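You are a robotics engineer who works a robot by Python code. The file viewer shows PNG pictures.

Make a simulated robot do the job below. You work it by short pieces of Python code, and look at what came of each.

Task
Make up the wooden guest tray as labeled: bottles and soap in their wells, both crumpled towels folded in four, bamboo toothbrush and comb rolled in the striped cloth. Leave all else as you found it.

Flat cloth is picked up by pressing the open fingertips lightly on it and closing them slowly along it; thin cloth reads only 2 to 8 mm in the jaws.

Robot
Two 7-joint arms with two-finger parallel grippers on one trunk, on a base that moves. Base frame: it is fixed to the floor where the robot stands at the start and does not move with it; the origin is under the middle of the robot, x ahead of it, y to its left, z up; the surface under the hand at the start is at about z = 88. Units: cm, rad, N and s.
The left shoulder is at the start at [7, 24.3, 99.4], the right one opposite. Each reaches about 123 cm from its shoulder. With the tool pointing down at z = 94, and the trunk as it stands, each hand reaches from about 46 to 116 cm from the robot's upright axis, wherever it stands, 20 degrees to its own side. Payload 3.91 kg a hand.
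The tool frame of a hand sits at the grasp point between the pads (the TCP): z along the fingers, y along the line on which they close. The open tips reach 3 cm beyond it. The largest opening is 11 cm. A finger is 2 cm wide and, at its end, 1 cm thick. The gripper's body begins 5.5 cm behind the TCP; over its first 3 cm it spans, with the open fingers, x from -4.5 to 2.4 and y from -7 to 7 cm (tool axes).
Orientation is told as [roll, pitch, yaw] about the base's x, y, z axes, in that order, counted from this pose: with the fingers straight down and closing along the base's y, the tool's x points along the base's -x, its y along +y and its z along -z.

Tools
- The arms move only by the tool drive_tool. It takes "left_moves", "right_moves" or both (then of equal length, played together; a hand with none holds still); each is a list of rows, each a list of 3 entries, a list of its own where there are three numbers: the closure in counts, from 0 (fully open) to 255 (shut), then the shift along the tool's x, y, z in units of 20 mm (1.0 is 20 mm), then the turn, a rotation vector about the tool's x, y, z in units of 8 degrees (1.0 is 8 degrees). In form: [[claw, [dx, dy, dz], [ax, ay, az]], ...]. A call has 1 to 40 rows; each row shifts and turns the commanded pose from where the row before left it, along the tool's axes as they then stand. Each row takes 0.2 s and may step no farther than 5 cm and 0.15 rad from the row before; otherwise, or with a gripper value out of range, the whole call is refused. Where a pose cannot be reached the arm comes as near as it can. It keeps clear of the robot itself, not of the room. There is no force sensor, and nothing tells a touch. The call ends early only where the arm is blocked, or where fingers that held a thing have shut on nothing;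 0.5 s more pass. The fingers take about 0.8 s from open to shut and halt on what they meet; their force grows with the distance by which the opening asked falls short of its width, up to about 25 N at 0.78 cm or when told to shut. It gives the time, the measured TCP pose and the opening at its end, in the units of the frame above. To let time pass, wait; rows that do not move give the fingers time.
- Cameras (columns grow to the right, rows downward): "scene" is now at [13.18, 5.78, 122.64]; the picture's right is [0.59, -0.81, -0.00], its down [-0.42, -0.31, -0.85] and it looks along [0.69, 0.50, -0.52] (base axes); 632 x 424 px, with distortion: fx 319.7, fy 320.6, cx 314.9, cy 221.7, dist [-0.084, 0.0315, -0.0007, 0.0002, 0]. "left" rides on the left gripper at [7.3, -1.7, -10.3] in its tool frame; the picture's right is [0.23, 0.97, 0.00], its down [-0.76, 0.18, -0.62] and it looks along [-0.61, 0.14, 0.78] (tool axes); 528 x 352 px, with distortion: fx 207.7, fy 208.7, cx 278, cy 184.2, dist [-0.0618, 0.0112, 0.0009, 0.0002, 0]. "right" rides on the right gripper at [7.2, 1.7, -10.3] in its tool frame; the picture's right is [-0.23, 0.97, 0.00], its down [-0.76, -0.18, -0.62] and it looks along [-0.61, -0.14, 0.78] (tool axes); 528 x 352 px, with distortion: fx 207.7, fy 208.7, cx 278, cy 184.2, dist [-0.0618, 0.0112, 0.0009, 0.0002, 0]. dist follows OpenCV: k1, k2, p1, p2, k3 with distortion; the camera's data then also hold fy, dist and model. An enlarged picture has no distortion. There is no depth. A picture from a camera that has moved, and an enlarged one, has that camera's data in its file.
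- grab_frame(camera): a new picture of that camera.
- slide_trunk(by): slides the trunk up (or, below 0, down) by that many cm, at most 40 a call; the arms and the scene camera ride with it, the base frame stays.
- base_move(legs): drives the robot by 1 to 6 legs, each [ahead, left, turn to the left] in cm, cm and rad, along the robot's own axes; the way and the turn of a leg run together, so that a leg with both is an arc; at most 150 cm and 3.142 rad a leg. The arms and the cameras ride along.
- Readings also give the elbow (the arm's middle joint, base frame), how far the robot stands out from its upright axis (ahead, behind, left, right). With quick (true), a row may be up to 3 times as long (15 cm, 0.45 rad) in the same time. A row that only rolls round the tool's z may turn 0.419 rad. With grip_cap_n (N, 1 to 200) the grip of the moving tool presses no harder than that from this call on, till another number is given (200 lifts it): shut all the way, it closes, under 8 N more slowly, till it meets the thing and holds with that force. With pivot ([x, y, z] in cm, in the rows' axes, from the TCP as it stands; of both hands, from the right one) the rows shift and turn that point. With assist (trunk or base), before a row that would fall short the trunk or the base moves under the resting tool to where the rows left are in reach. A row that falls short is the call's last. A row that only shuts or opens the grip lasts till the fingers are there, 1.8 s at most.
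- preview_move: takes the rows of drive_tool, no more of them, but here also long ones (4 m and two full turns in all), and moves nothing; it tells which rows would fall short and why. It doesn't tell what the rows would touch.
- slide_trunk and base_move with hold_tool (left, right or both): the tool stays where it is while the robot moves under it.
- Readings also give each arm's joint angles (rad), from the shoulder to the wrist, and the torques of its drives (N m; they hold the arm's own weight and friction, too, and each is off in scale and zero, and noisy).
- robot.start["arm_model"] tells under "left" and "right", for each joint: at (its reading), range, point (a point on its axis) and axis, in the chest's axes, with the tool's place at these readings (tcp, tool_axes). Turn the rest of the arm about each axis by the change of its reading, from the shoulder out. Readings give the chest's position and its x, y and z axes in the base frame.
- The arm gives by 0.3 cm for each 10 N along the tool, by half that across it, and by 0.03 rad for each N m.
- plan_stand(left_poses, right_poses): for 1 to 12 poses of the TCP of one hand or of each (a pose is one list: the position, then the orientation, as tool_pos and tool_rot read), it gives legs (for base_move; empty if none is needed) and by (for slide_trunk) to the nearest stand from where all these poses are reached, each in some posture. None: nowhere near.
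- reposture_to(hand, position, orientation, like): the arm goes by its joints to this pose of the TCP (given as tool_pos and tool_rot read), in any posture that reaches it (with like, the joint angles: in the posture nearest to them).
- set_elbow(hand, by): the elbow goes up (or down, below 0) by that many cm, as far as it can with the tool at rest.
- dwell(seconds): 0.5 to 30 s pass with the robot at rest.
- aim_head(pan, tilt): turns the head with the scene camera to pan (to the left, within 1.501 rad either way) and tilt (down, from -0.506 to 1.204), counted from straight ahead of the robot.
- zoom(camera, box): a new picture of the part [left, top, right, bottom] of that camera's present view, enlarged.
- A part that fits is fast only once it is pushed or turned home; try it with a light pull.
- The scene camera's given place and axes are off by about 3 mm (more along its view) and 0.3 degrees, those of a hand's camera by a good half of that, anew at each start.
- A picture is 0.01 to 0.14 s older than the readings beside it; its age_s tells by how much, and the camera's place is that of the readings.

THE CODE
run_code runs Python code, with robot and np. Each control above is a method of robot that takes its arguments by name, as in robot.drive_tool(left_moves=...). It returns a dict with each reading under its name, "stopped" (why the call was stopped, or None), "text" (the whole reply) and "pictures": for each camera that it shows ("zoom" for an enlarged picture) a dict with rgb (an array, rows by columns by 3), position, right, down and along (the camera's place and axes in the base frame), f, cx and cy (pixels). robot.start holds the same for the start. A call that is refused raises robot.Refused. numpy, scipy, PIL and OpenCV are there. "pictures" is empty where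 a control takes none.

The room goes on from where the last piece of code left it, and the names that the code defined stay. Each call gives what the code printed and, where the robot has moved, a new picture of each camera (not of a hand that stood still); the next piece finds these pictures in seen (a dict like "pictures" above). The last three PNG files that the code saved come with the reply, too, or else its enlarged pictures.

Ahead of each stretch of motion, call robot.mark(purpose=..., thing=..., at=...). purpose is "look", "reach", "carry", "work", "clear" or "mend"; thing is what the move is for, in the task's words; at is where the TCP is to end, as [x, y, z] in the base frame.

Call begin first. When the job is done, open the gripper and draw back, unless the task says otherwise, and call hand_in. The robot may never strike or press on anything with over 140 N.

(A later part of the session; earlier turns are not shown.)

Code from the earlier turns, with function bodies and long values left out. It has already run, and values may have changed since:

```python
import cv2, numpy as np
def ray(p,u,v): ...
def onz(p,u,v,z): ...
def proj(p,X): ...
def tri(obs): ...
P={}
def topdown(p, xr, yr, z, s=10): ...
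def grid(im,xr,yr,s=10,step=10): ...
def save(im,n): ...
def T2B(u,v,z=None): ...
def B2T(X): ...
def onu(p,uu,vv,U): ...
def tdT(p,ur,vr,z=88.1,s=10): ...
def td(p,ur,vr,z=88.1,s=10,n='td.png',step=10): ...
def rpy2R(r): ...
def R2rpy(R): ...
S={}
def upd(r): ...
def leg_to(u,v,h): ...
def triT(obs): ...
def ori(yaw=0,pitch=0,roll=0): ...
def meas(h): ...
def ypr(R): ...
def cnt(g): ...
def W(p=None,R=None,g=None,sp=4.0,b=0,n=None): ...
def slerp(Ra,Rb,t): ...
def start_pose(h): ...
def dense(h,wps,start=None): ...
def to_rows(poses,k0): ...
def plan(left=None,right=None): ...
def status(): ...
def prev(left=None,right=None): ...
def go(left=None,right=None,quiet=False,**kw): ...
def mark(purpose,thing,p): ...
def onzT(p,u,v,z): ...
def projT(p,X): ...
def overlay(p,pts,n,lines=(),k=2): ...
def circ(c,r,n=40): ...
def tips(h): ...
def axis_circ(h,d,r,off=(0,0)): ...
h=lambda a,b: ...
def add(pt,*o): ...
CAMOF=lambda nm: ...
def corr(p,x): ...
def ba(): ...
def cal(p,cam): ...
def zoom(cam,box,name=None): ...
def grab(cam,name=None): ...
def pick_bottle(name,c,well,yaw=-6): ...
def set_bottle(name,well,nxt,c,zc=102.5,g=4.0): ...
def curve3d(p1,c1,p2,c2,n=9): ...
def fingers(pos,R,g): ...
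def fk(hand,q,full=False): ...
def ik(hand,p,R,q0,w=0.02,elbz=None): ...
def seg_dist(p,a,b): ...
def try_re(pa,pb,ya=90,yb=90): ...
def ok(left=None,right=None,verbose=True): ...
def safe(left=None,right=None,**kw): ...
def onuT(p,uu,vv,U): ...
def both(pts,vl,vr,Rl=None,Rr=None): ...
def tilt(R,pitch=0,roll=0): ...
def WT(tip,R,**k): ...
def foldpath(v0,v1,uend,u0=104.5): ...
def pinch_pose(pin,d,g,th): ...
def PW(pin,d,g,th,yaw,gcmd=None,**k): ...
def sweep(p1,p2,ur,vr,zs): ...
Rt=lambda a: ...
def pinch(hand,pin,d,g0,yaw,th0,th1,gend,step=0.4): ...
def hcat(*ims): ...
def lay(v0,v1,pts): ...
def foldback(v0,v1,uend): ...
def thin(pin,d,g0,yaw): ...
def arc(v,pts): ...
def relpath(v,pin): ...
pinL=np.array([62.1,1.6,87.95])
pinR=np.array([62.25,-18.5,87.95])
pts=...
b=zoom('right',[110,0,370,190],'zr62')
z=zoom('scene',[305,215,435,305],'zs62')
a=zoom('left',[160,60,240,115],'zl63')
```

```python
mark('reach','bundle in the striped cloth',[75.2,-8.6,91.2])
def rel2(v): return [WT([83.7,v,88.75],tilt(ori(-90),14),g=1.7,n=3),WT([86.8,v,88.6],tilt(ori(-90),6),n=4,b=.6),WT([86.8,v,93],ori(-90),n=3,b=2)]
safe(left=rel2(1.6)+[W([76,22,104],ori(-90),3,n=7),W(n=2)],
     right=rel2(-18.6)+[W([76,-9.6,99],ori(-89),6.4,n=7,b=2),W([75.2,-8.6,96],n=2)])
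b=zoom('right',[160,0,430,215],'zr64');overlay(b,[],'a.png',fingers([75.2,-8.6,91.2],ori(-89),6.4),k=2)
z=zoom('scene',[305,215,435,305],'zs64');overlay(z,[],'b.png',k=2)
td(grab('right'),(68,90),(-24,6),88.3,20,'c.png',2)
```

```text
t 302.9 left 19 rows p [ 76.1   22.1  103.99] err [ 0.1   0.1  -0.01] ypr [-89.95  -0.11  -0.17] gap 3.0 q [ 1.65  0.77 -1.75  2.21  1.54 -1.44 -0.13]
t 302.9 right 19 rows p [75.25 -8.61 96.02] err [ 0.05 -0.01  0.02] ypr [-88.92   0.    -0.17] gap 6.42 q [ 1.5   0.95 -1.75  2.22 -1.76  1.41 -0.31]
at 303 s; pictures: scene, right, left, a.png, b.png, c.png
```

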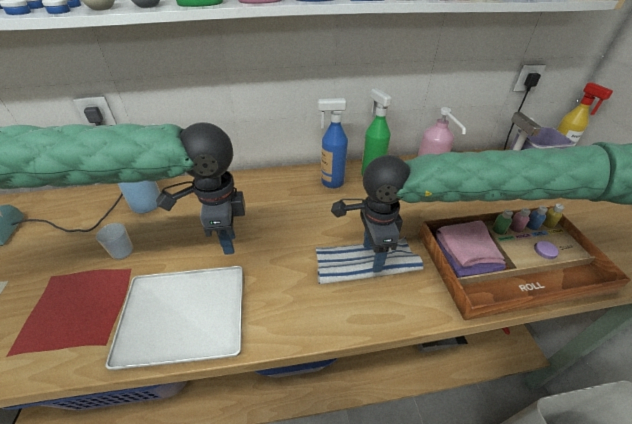

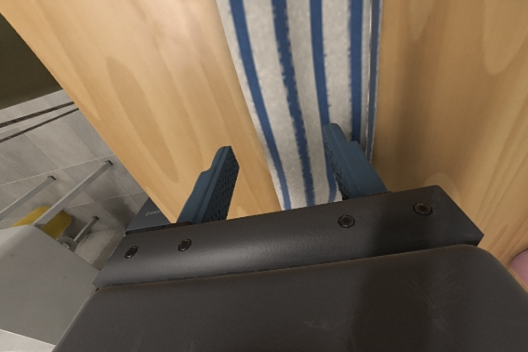

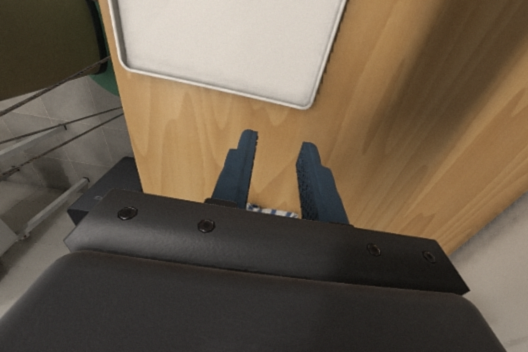

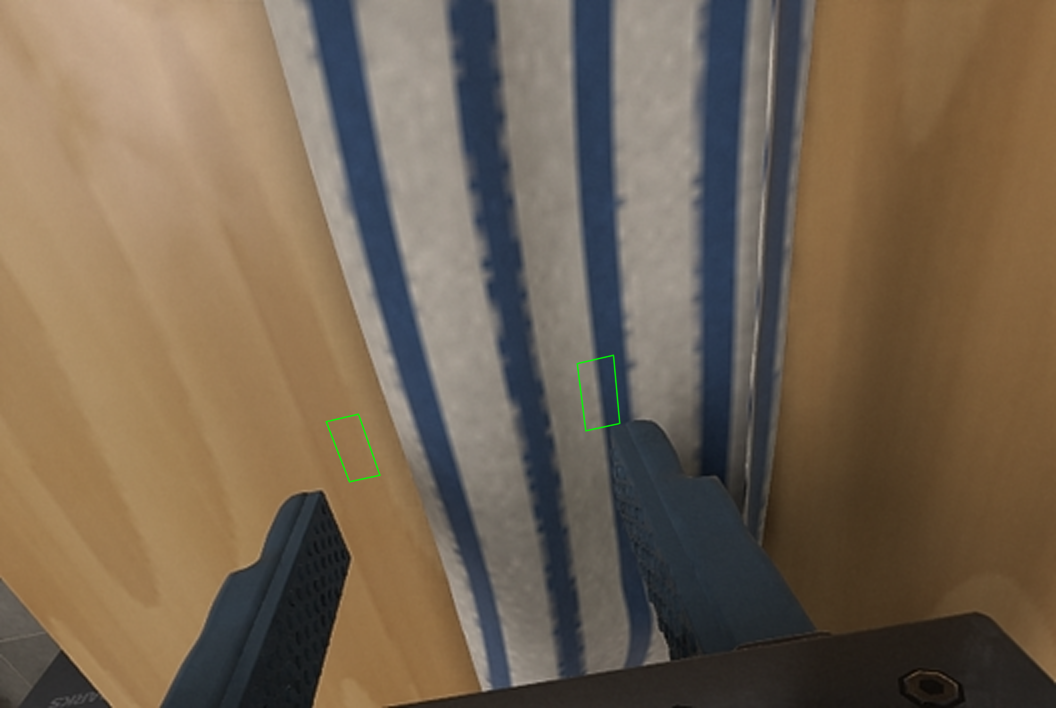

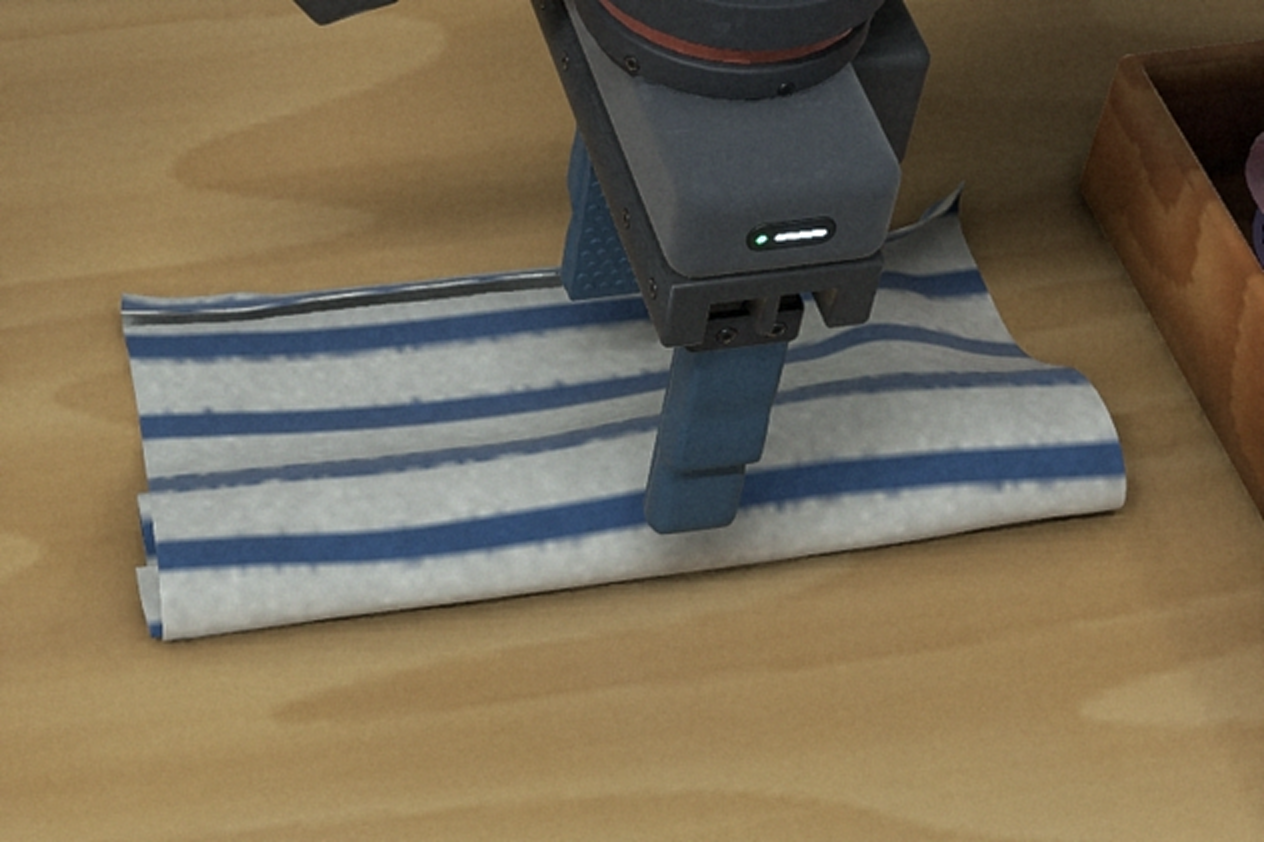

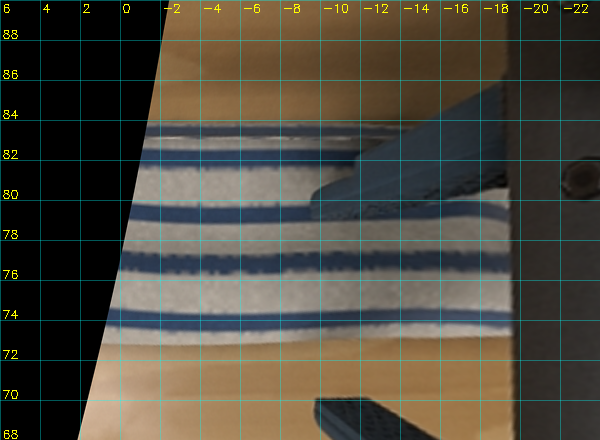

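```python
safe(right=[W([75.15,-8.6,92.6],ori(-89),5.9,sp=1.8),W([75.15,-8.6,91.22],n=3),W(n=1),W(g=3.6,n=5),W(g=0,n=1)],grip_cap_n=12)
print(S['right_joint torques'])
b=zoom('right',[160,0,430,215],'zr65');overlay(b,[],'a.png',k=1)
z=zoom('scene',[305,215,435,305],'zs65');overlay(z,[],'b.png',k=2)
```

```text
t 307.0 right 12 rows p [75.16 -8.64 91.25] err [ 0.01 -0.04  0.03] ypr [-88.92   0.    -0.11] gap 3.0 q [ 1.43  0.94 -1.78  2.19 -1.84  1.36 -0.31]
[29.38, 4.32, 13.04, -0.34, 0.38, -0.06, 0.47]
at 307 s; pictures: scene, right, a.png, b.png
```

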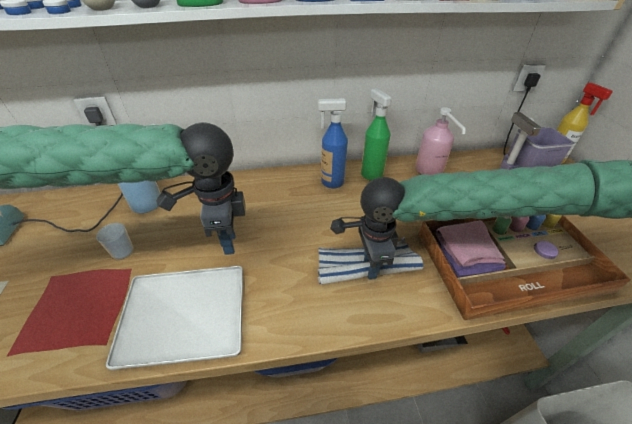

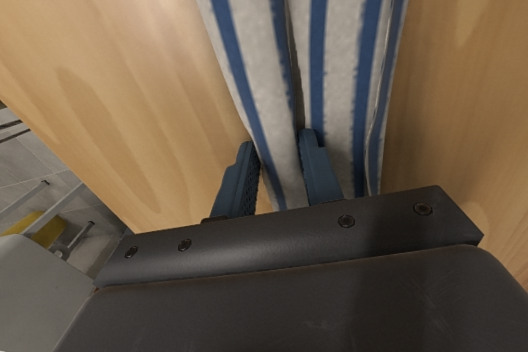

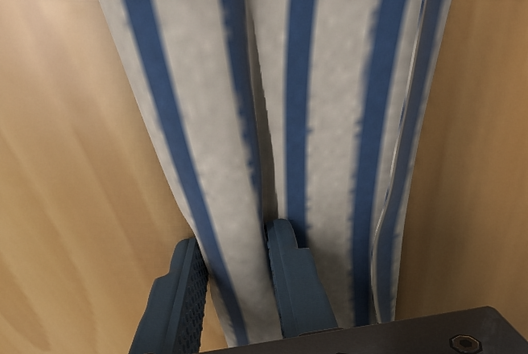

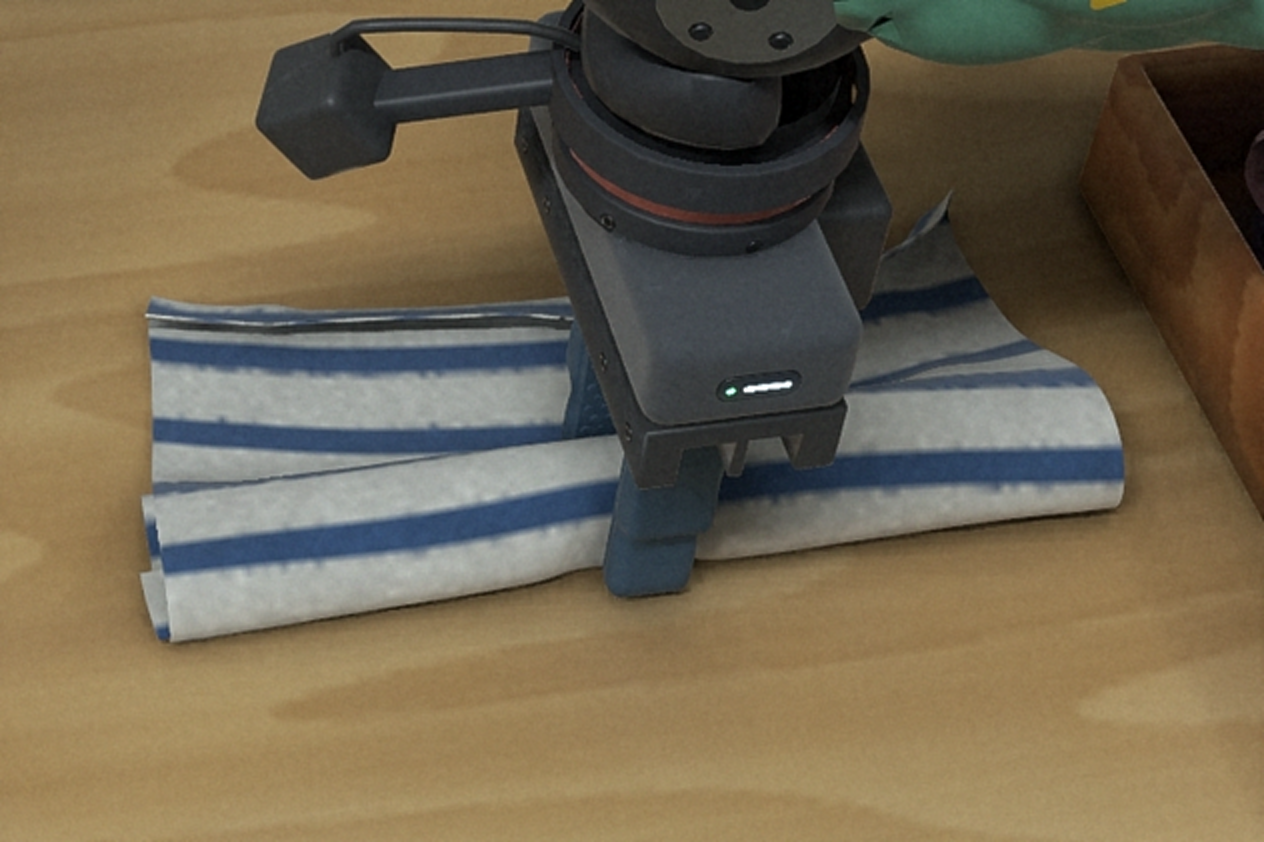

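```python
mark('work','bundle in the striped cloth',[76,-8.6,98])
safe(right=[WT([75.15,-8.6,90],ori(-89),n=3,b=.8),WT([75.2,-8.6,95.2],tilt(ori(-89),15),n=5)])
b=zoom('right',[160,0,430,215],'zr66');a=zoom('left',[225,150,335,225],'zl66');save(hcat(b['rgb'],a['rgb']),'a.png')
z=zoom('scene',[305,205,445,300],'zs66');overlay(z,[],'b.png',k=2)
```

```text
t 309.0 right 8 rows p [75.97 -8.57 98.13] err [-0.01  0.03  0.03] ypr [-89.27  -0.11 -14.9 ] gap 3.03 q [ 1.53  0.91 -1.74  2.11 -1.46  1.51 -0.41]
at 309 s; pictures: scene, right, a.png, b.png
```

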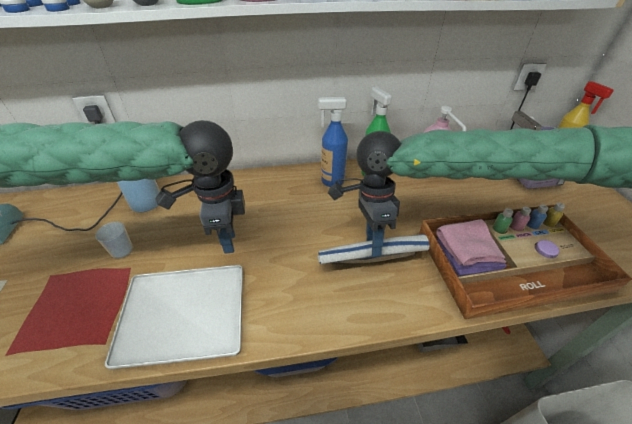

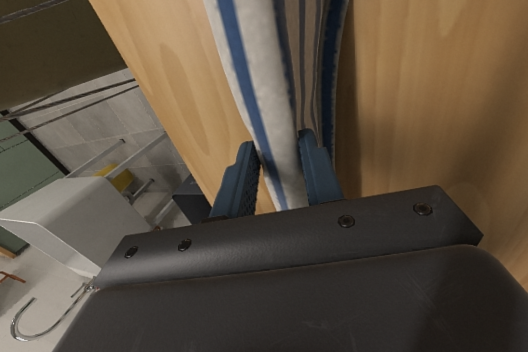

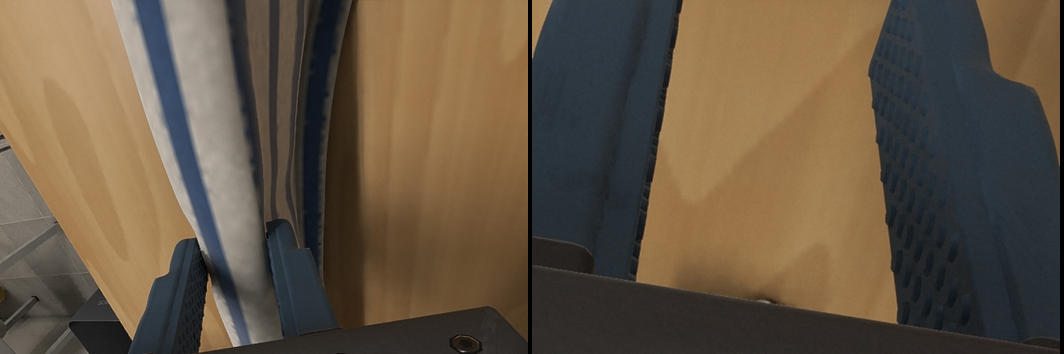

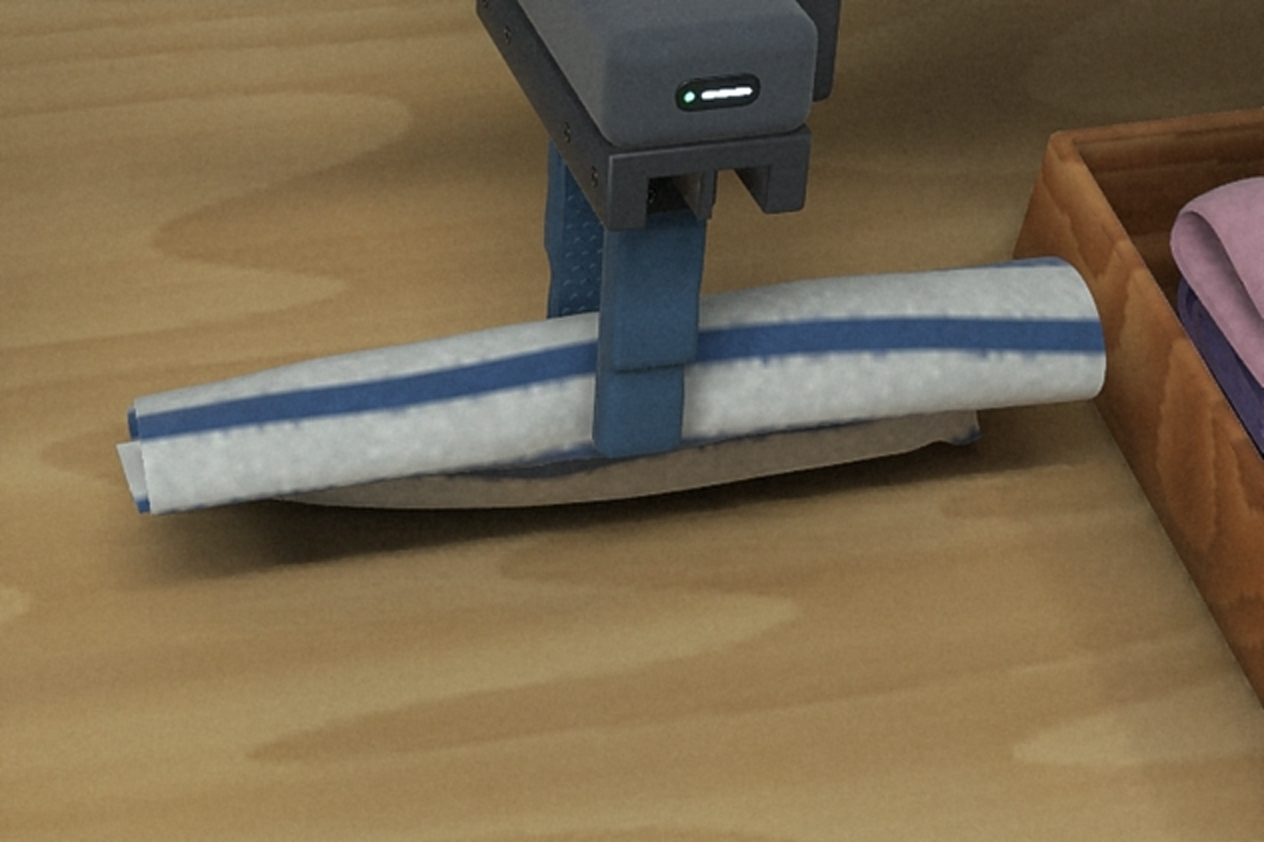

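```python
mark('work','roll',[84.5,-8.6,91.5])
T=lambda a: tilt(ori(-89),a)
safe(right=[WT([75.8,-8.6,93.4],T(18),n=3,b=.6),WT([79.5,-8.6,92.0],T(16),n=4,b=1),WT([82.6,-8.6,90.2],T(9),n=4,b=1),WT([84.4,-8.6,88.5],T(0),n=4)])
b=zoom('right',[160,0,430,215],'zr67');overlay(b,[],'a.png',k=1)
z=zoom('scene',[300,205,430,285],'zs67');overlay(z,[],'b.png',k=2)
print(S['right_joint torques'])
```

```text
t 313.2 right 15 rows p [84.36 -8.61 91.49] err [-0.04 -0.01 -0.01] ypr [-88.52   0.11   0.11] gap 3.0 q [ 1.46  0.86 -1.76  2.   -1.76  1.35 -0.44]
[34.91, 4.43, 16.22, -0.82, 0.28, -0.03, 0.57]
at 313 s; pictures: scene, right, a.png, b.png
```

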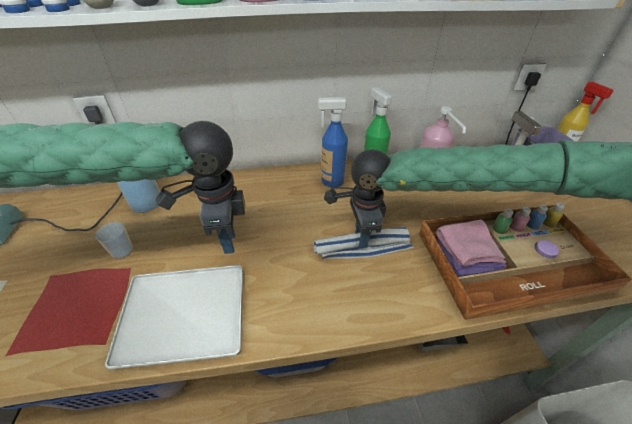

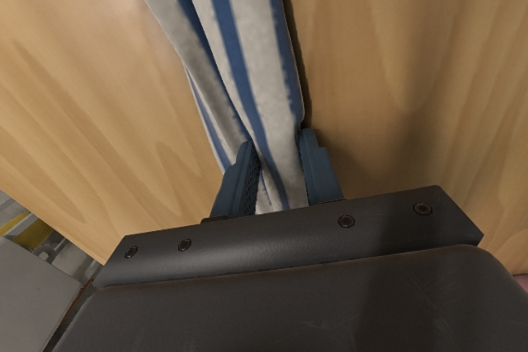

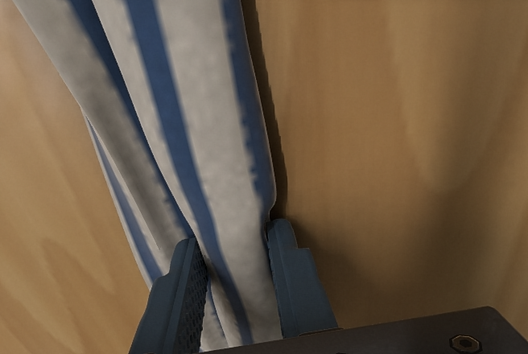

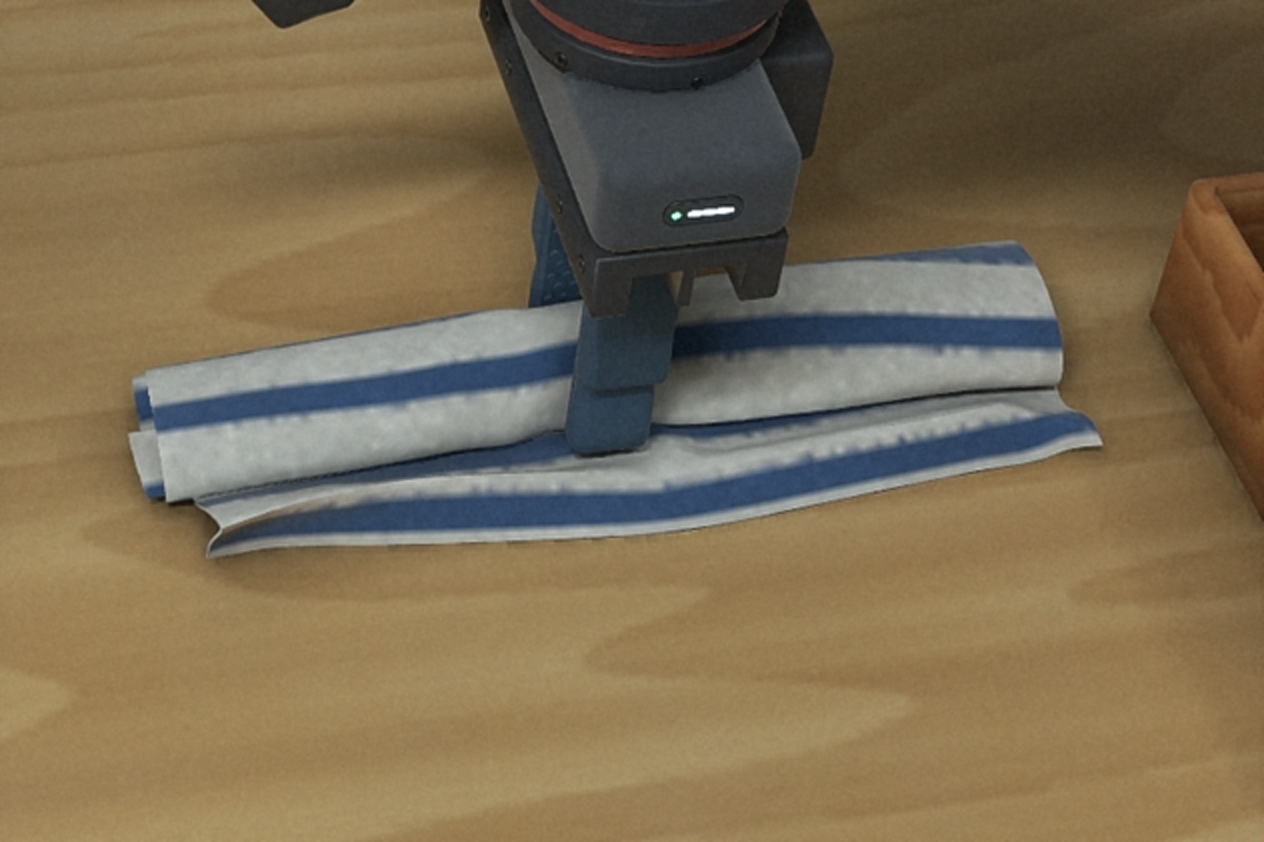

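```python
mark('carry','roll',[63.6,-45,92.2])
Ry=ori(-88.5)
safe(right=[WT([83,-9,101.5],Ry,sp=2.5,b=5),WT([57.6,-45,101.5],Ry,sp=3.2,b=3),WT([57.6,-45,97.5],Ry,sp=1.5)])
b=zoom('right',[160,0,460,215],'zr68');overlay(b,[],'a.png',k=1)
z=zoom('scene',[440,215,632,360],'zs68');overlay(z,[],'b.png',k=2)
td(grab('right'),(54,74),(-56,-22),92.7,20,'c.png',2)
```

```text
t 318.8 right 22 rows p [ 57.51 -44.91 100.44] err [-0.09  0.09 -0.06] ypr [-88.64   0.11   0.11] gap 3.0 q [ 1.56  1.83 -1.75  2.34 -1.7   1.43 -1.09]
at 319 s; pictures: scene, right, a.png, b.png, c.png
```

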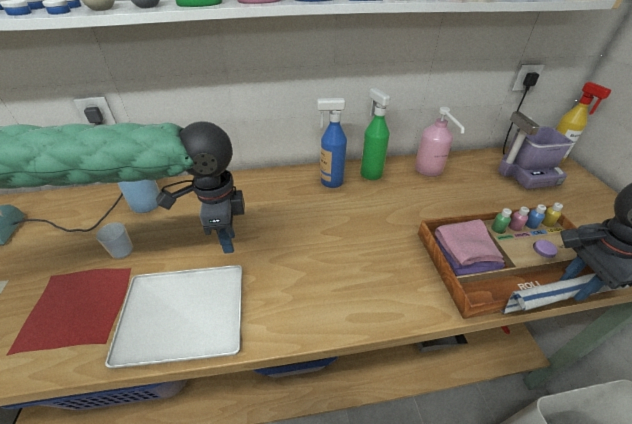

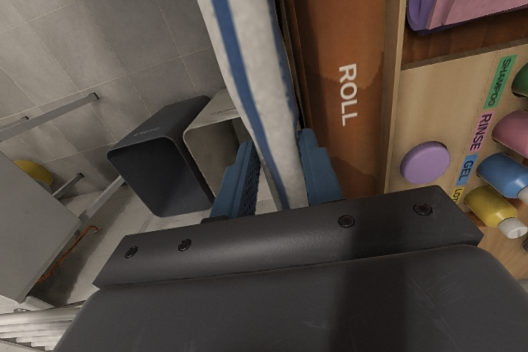

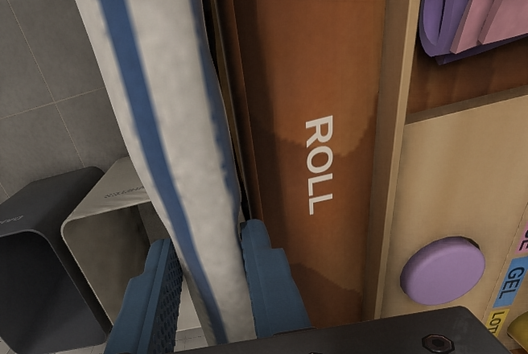

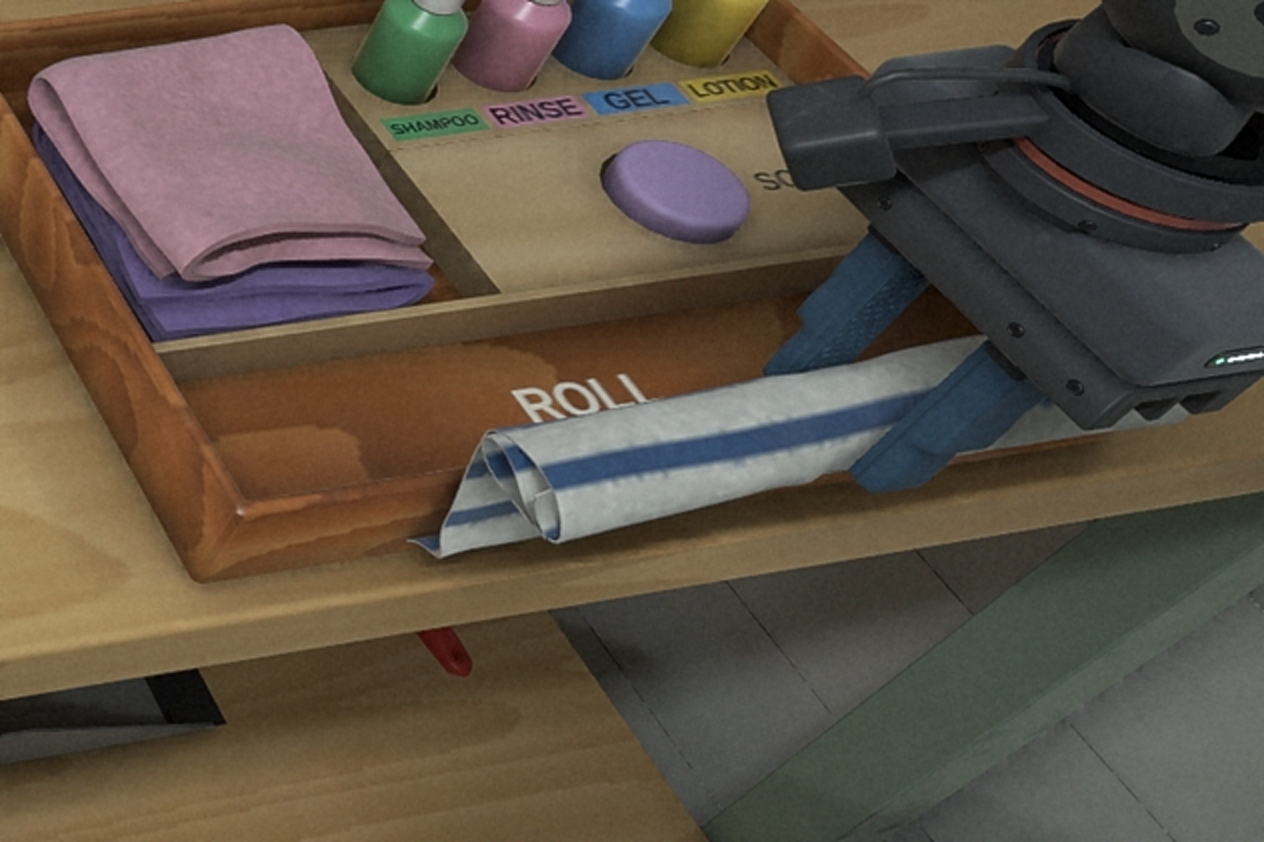

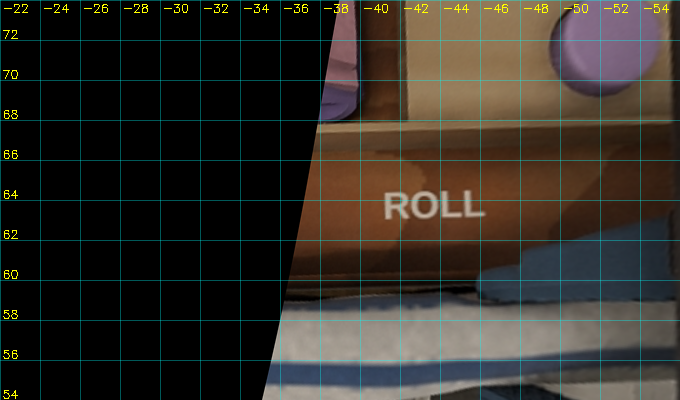

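```python
safe(right=[WT([59.3,-44.9,95.4],Ry,n=3,b=1),WT([63.7,-44.8,94.2],Ry,n=5,b=.7),WT([63.7,-44.8,91.5],Ry,n=3),WT([63.65,-44.8,89.1],Ry,n=4)])
print(S['right_joint torques'])
b=zoom('right',[140,0,420,215],'zr69');overlay(b,[],'a.png',k=2)
z=zoom('scene',[440,215,632,340],'zs69');overlay(z,[],'b.png',k=2)
```

```text
t 322.2 right 15 rows p [ 63.68 -44.79  92.12] err [0.03 0.01 0.02] ypr [-88.64  -0.11  -0.17] gap 3.0 q [ 1.48  1.67 -1.83  2.2  -1.78  1.28 -1.04]
[7.78, 7.19, 13.38, -0.72, 0.05, -0.14, 0.57]
at 322 s; pictures: scene, right, a.png, b.png
```

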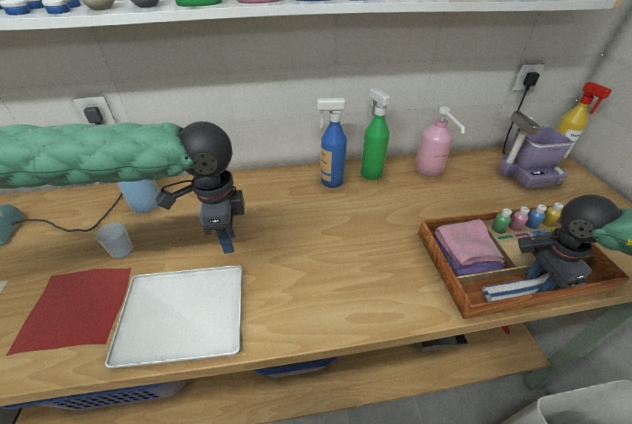

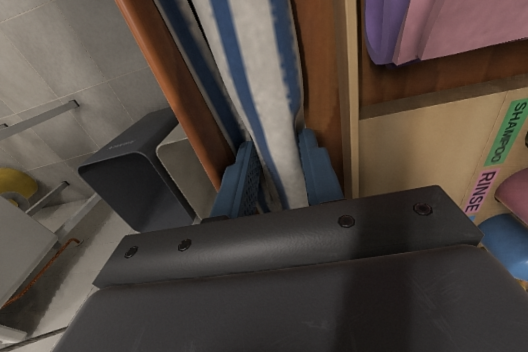

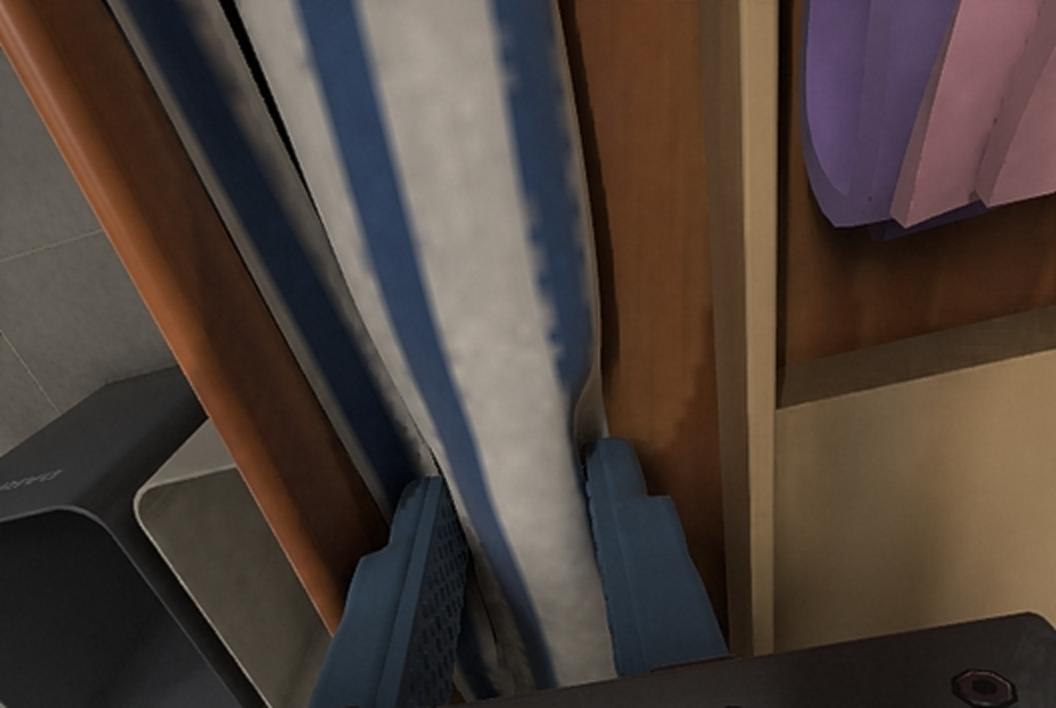

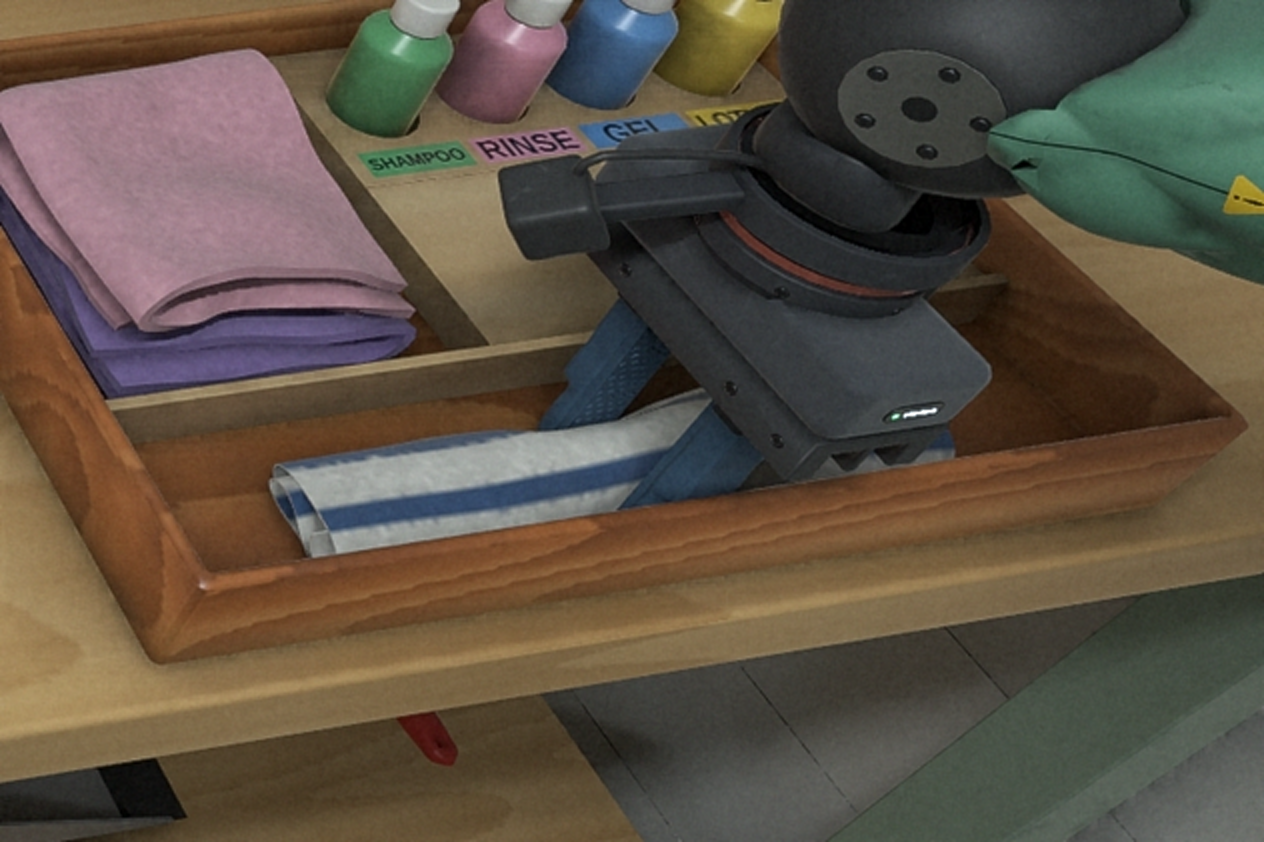

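```python
mark('clear','roll',[63.5,-44.8,98.5])
safe(right=[WT([64.05,-44.8,89.2],Ry,g=3.9,n=3),W(n=1),WT([64.1,-44.8,93.5],Ry,n=5,b=.5),WT([63.3,-44.8,95.5],Ry,g=6,n=3)],grip_cap_n=200)
b=zoom('right',[140,0,420,215],'zr70');overlay(b,[],'a.png',k=2)
z=zoom('scene',[460,250,632,330],'zs70');overlay(z,[],'b.png',k=2)
td(grab('right'),(56,72),(-60,-28),89.6,24,'c.png',2)
```

```text
t 325.0 right 12 rows p [ 63.25 -44.77  98.5 ] err [-0.05  0.03  0.  ] ypr [-88.64   0.17  -0.17] gap 5.97 q [ 1.59  1.71 -1.8   2.24 -1.71  1.41 -1.06]
at 325 s; pictures: scene, right, a.png, b.png, c.png
```

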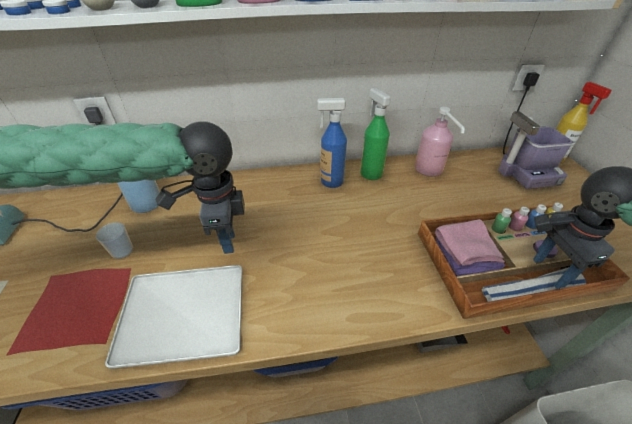

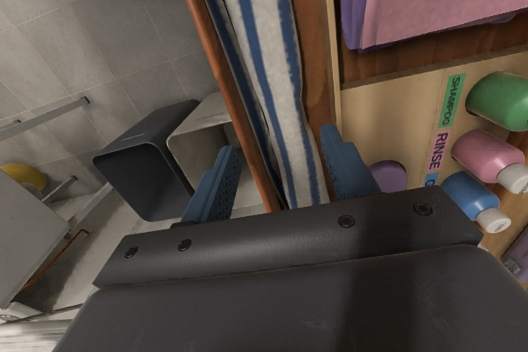

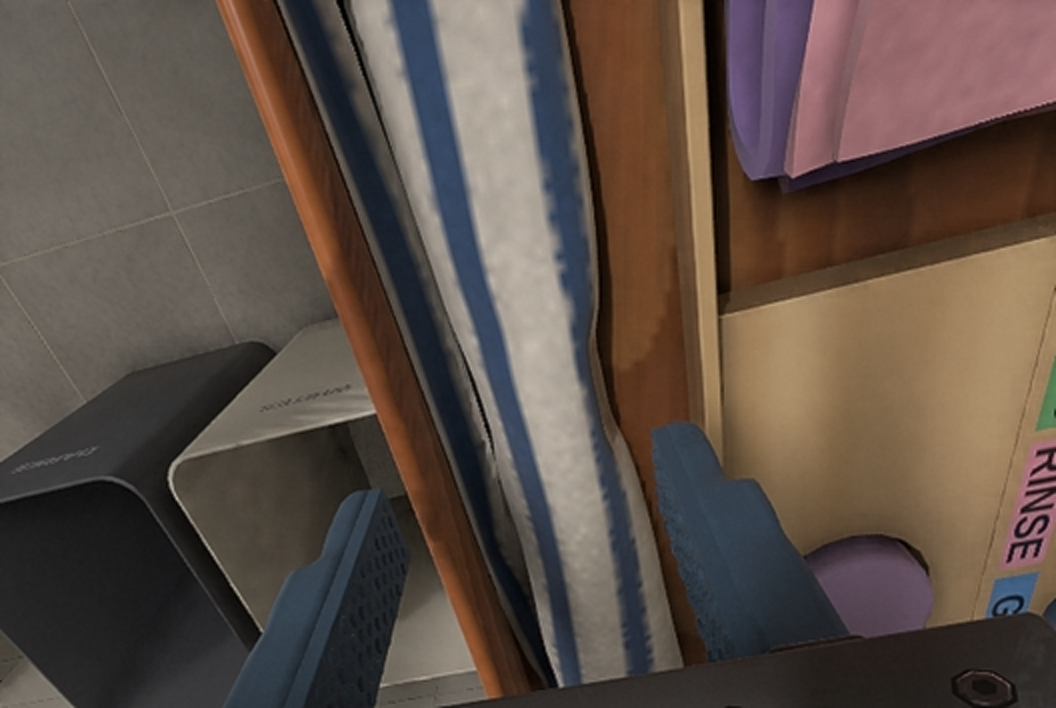

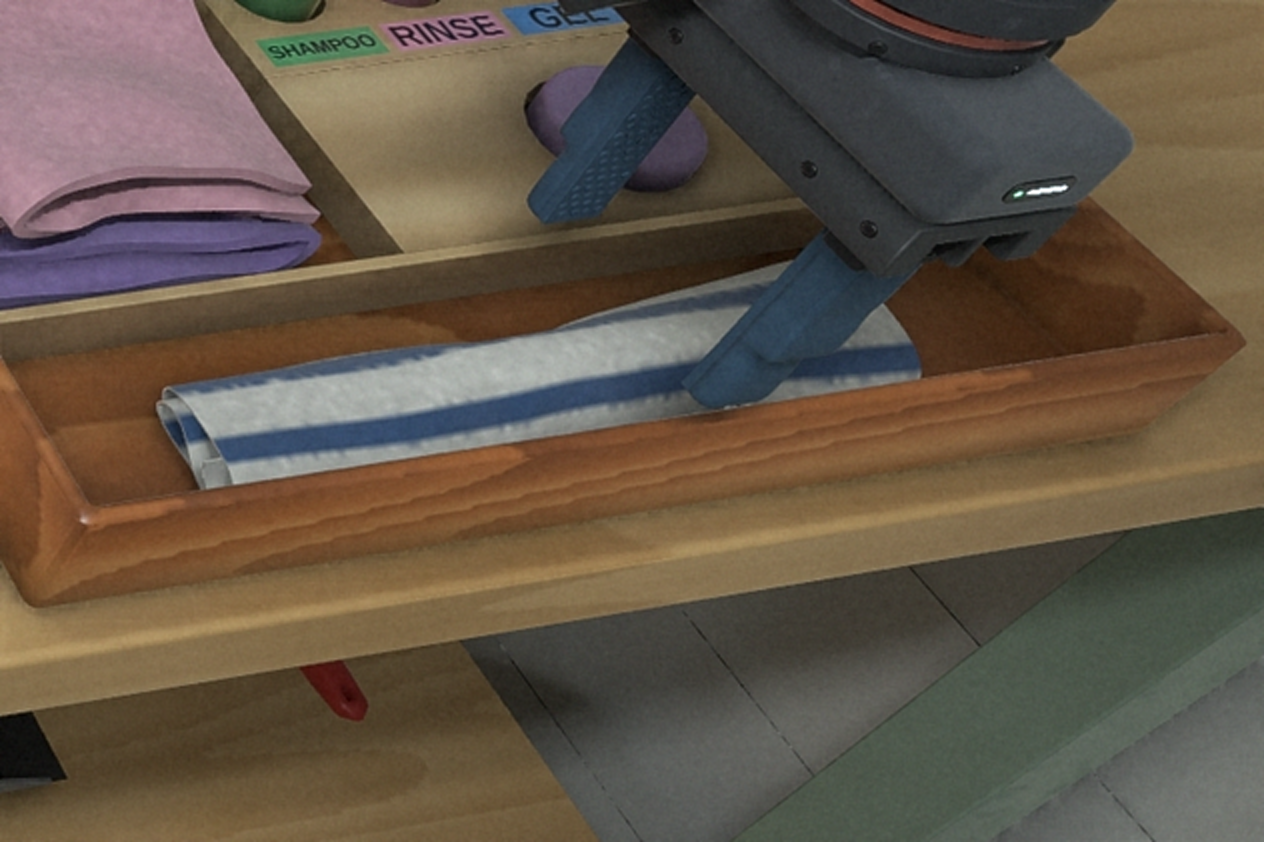

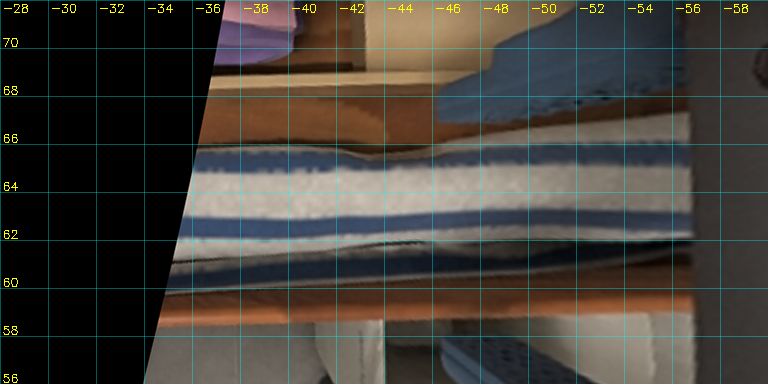

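```python
g=8.4
mark('work','roll',[64.05-g/2,-44.8,92])
safe(right=[WT([66.4-g/2,-44.8,94],Ry,g=g,n=3),WT([66.4-g/2,-44.8,89.0],Ry,n=5),WT([64.05-g/2,-44.8,89.0],Ry,n=6)])
print(S['right_joint torques'])
b=zoom('right',[190,0,470,215],'zr71');overlay(b,[],'c.png',k=1)
mark('clear','roll',[62,-50,112])
safe(right=[WT([65.2-g/2,-44.8,89.6],Ry,n=2,b=.3),WT([65.2-g/2,-44.8,96],Ry,n=4,b=2),WT([62,-50,109],Ry,g=11,n=5)],left=[W([72,30,112],ori(-90),11,n=11)])
b=zoom('right',[170,0,440,200],'zr72');overlay(b,[],'a.png',k=2)
z=zoom('scene',[410,190,632,335],'zs72');overlay(z,[],'b.png',k=2)
```

```text
t 328.1 right 14 rows p [ 59.91 -44.83  92.  ] err [ 0.06 -0.03  0.  ] ypr [-88.35  -0.11   0.11] gap 8.4 q [ 1.48  1.74 -1.85  2.26 -1.81  1.27 -1.05]
[4.01, 5.4, 13.33, -1.9, -0.07, 0.0, 0.52]
t 330.7 left 11 rows p [ 71.96  30.02 112.01] err [-0.04  0.02  0.01] ypr [-89.95  -0.11   0.23] gap 11.01 q [ 1.76  0.97 -1.69  2.32  1.66 -1.52 -0.21]
t 330.7 right 11 rows p [ 61.86 -49.99 112.12] err [-0.14  0.01  0.12] ypr [-88.35  -0.23   0.  ] gap 11.01 q [ 1.7   1.79 -1.59  2.21 -1.54  1.67 -1.2 ]
at 331 s; pictures: scene, right, left, c.png, a.png, b.png
```

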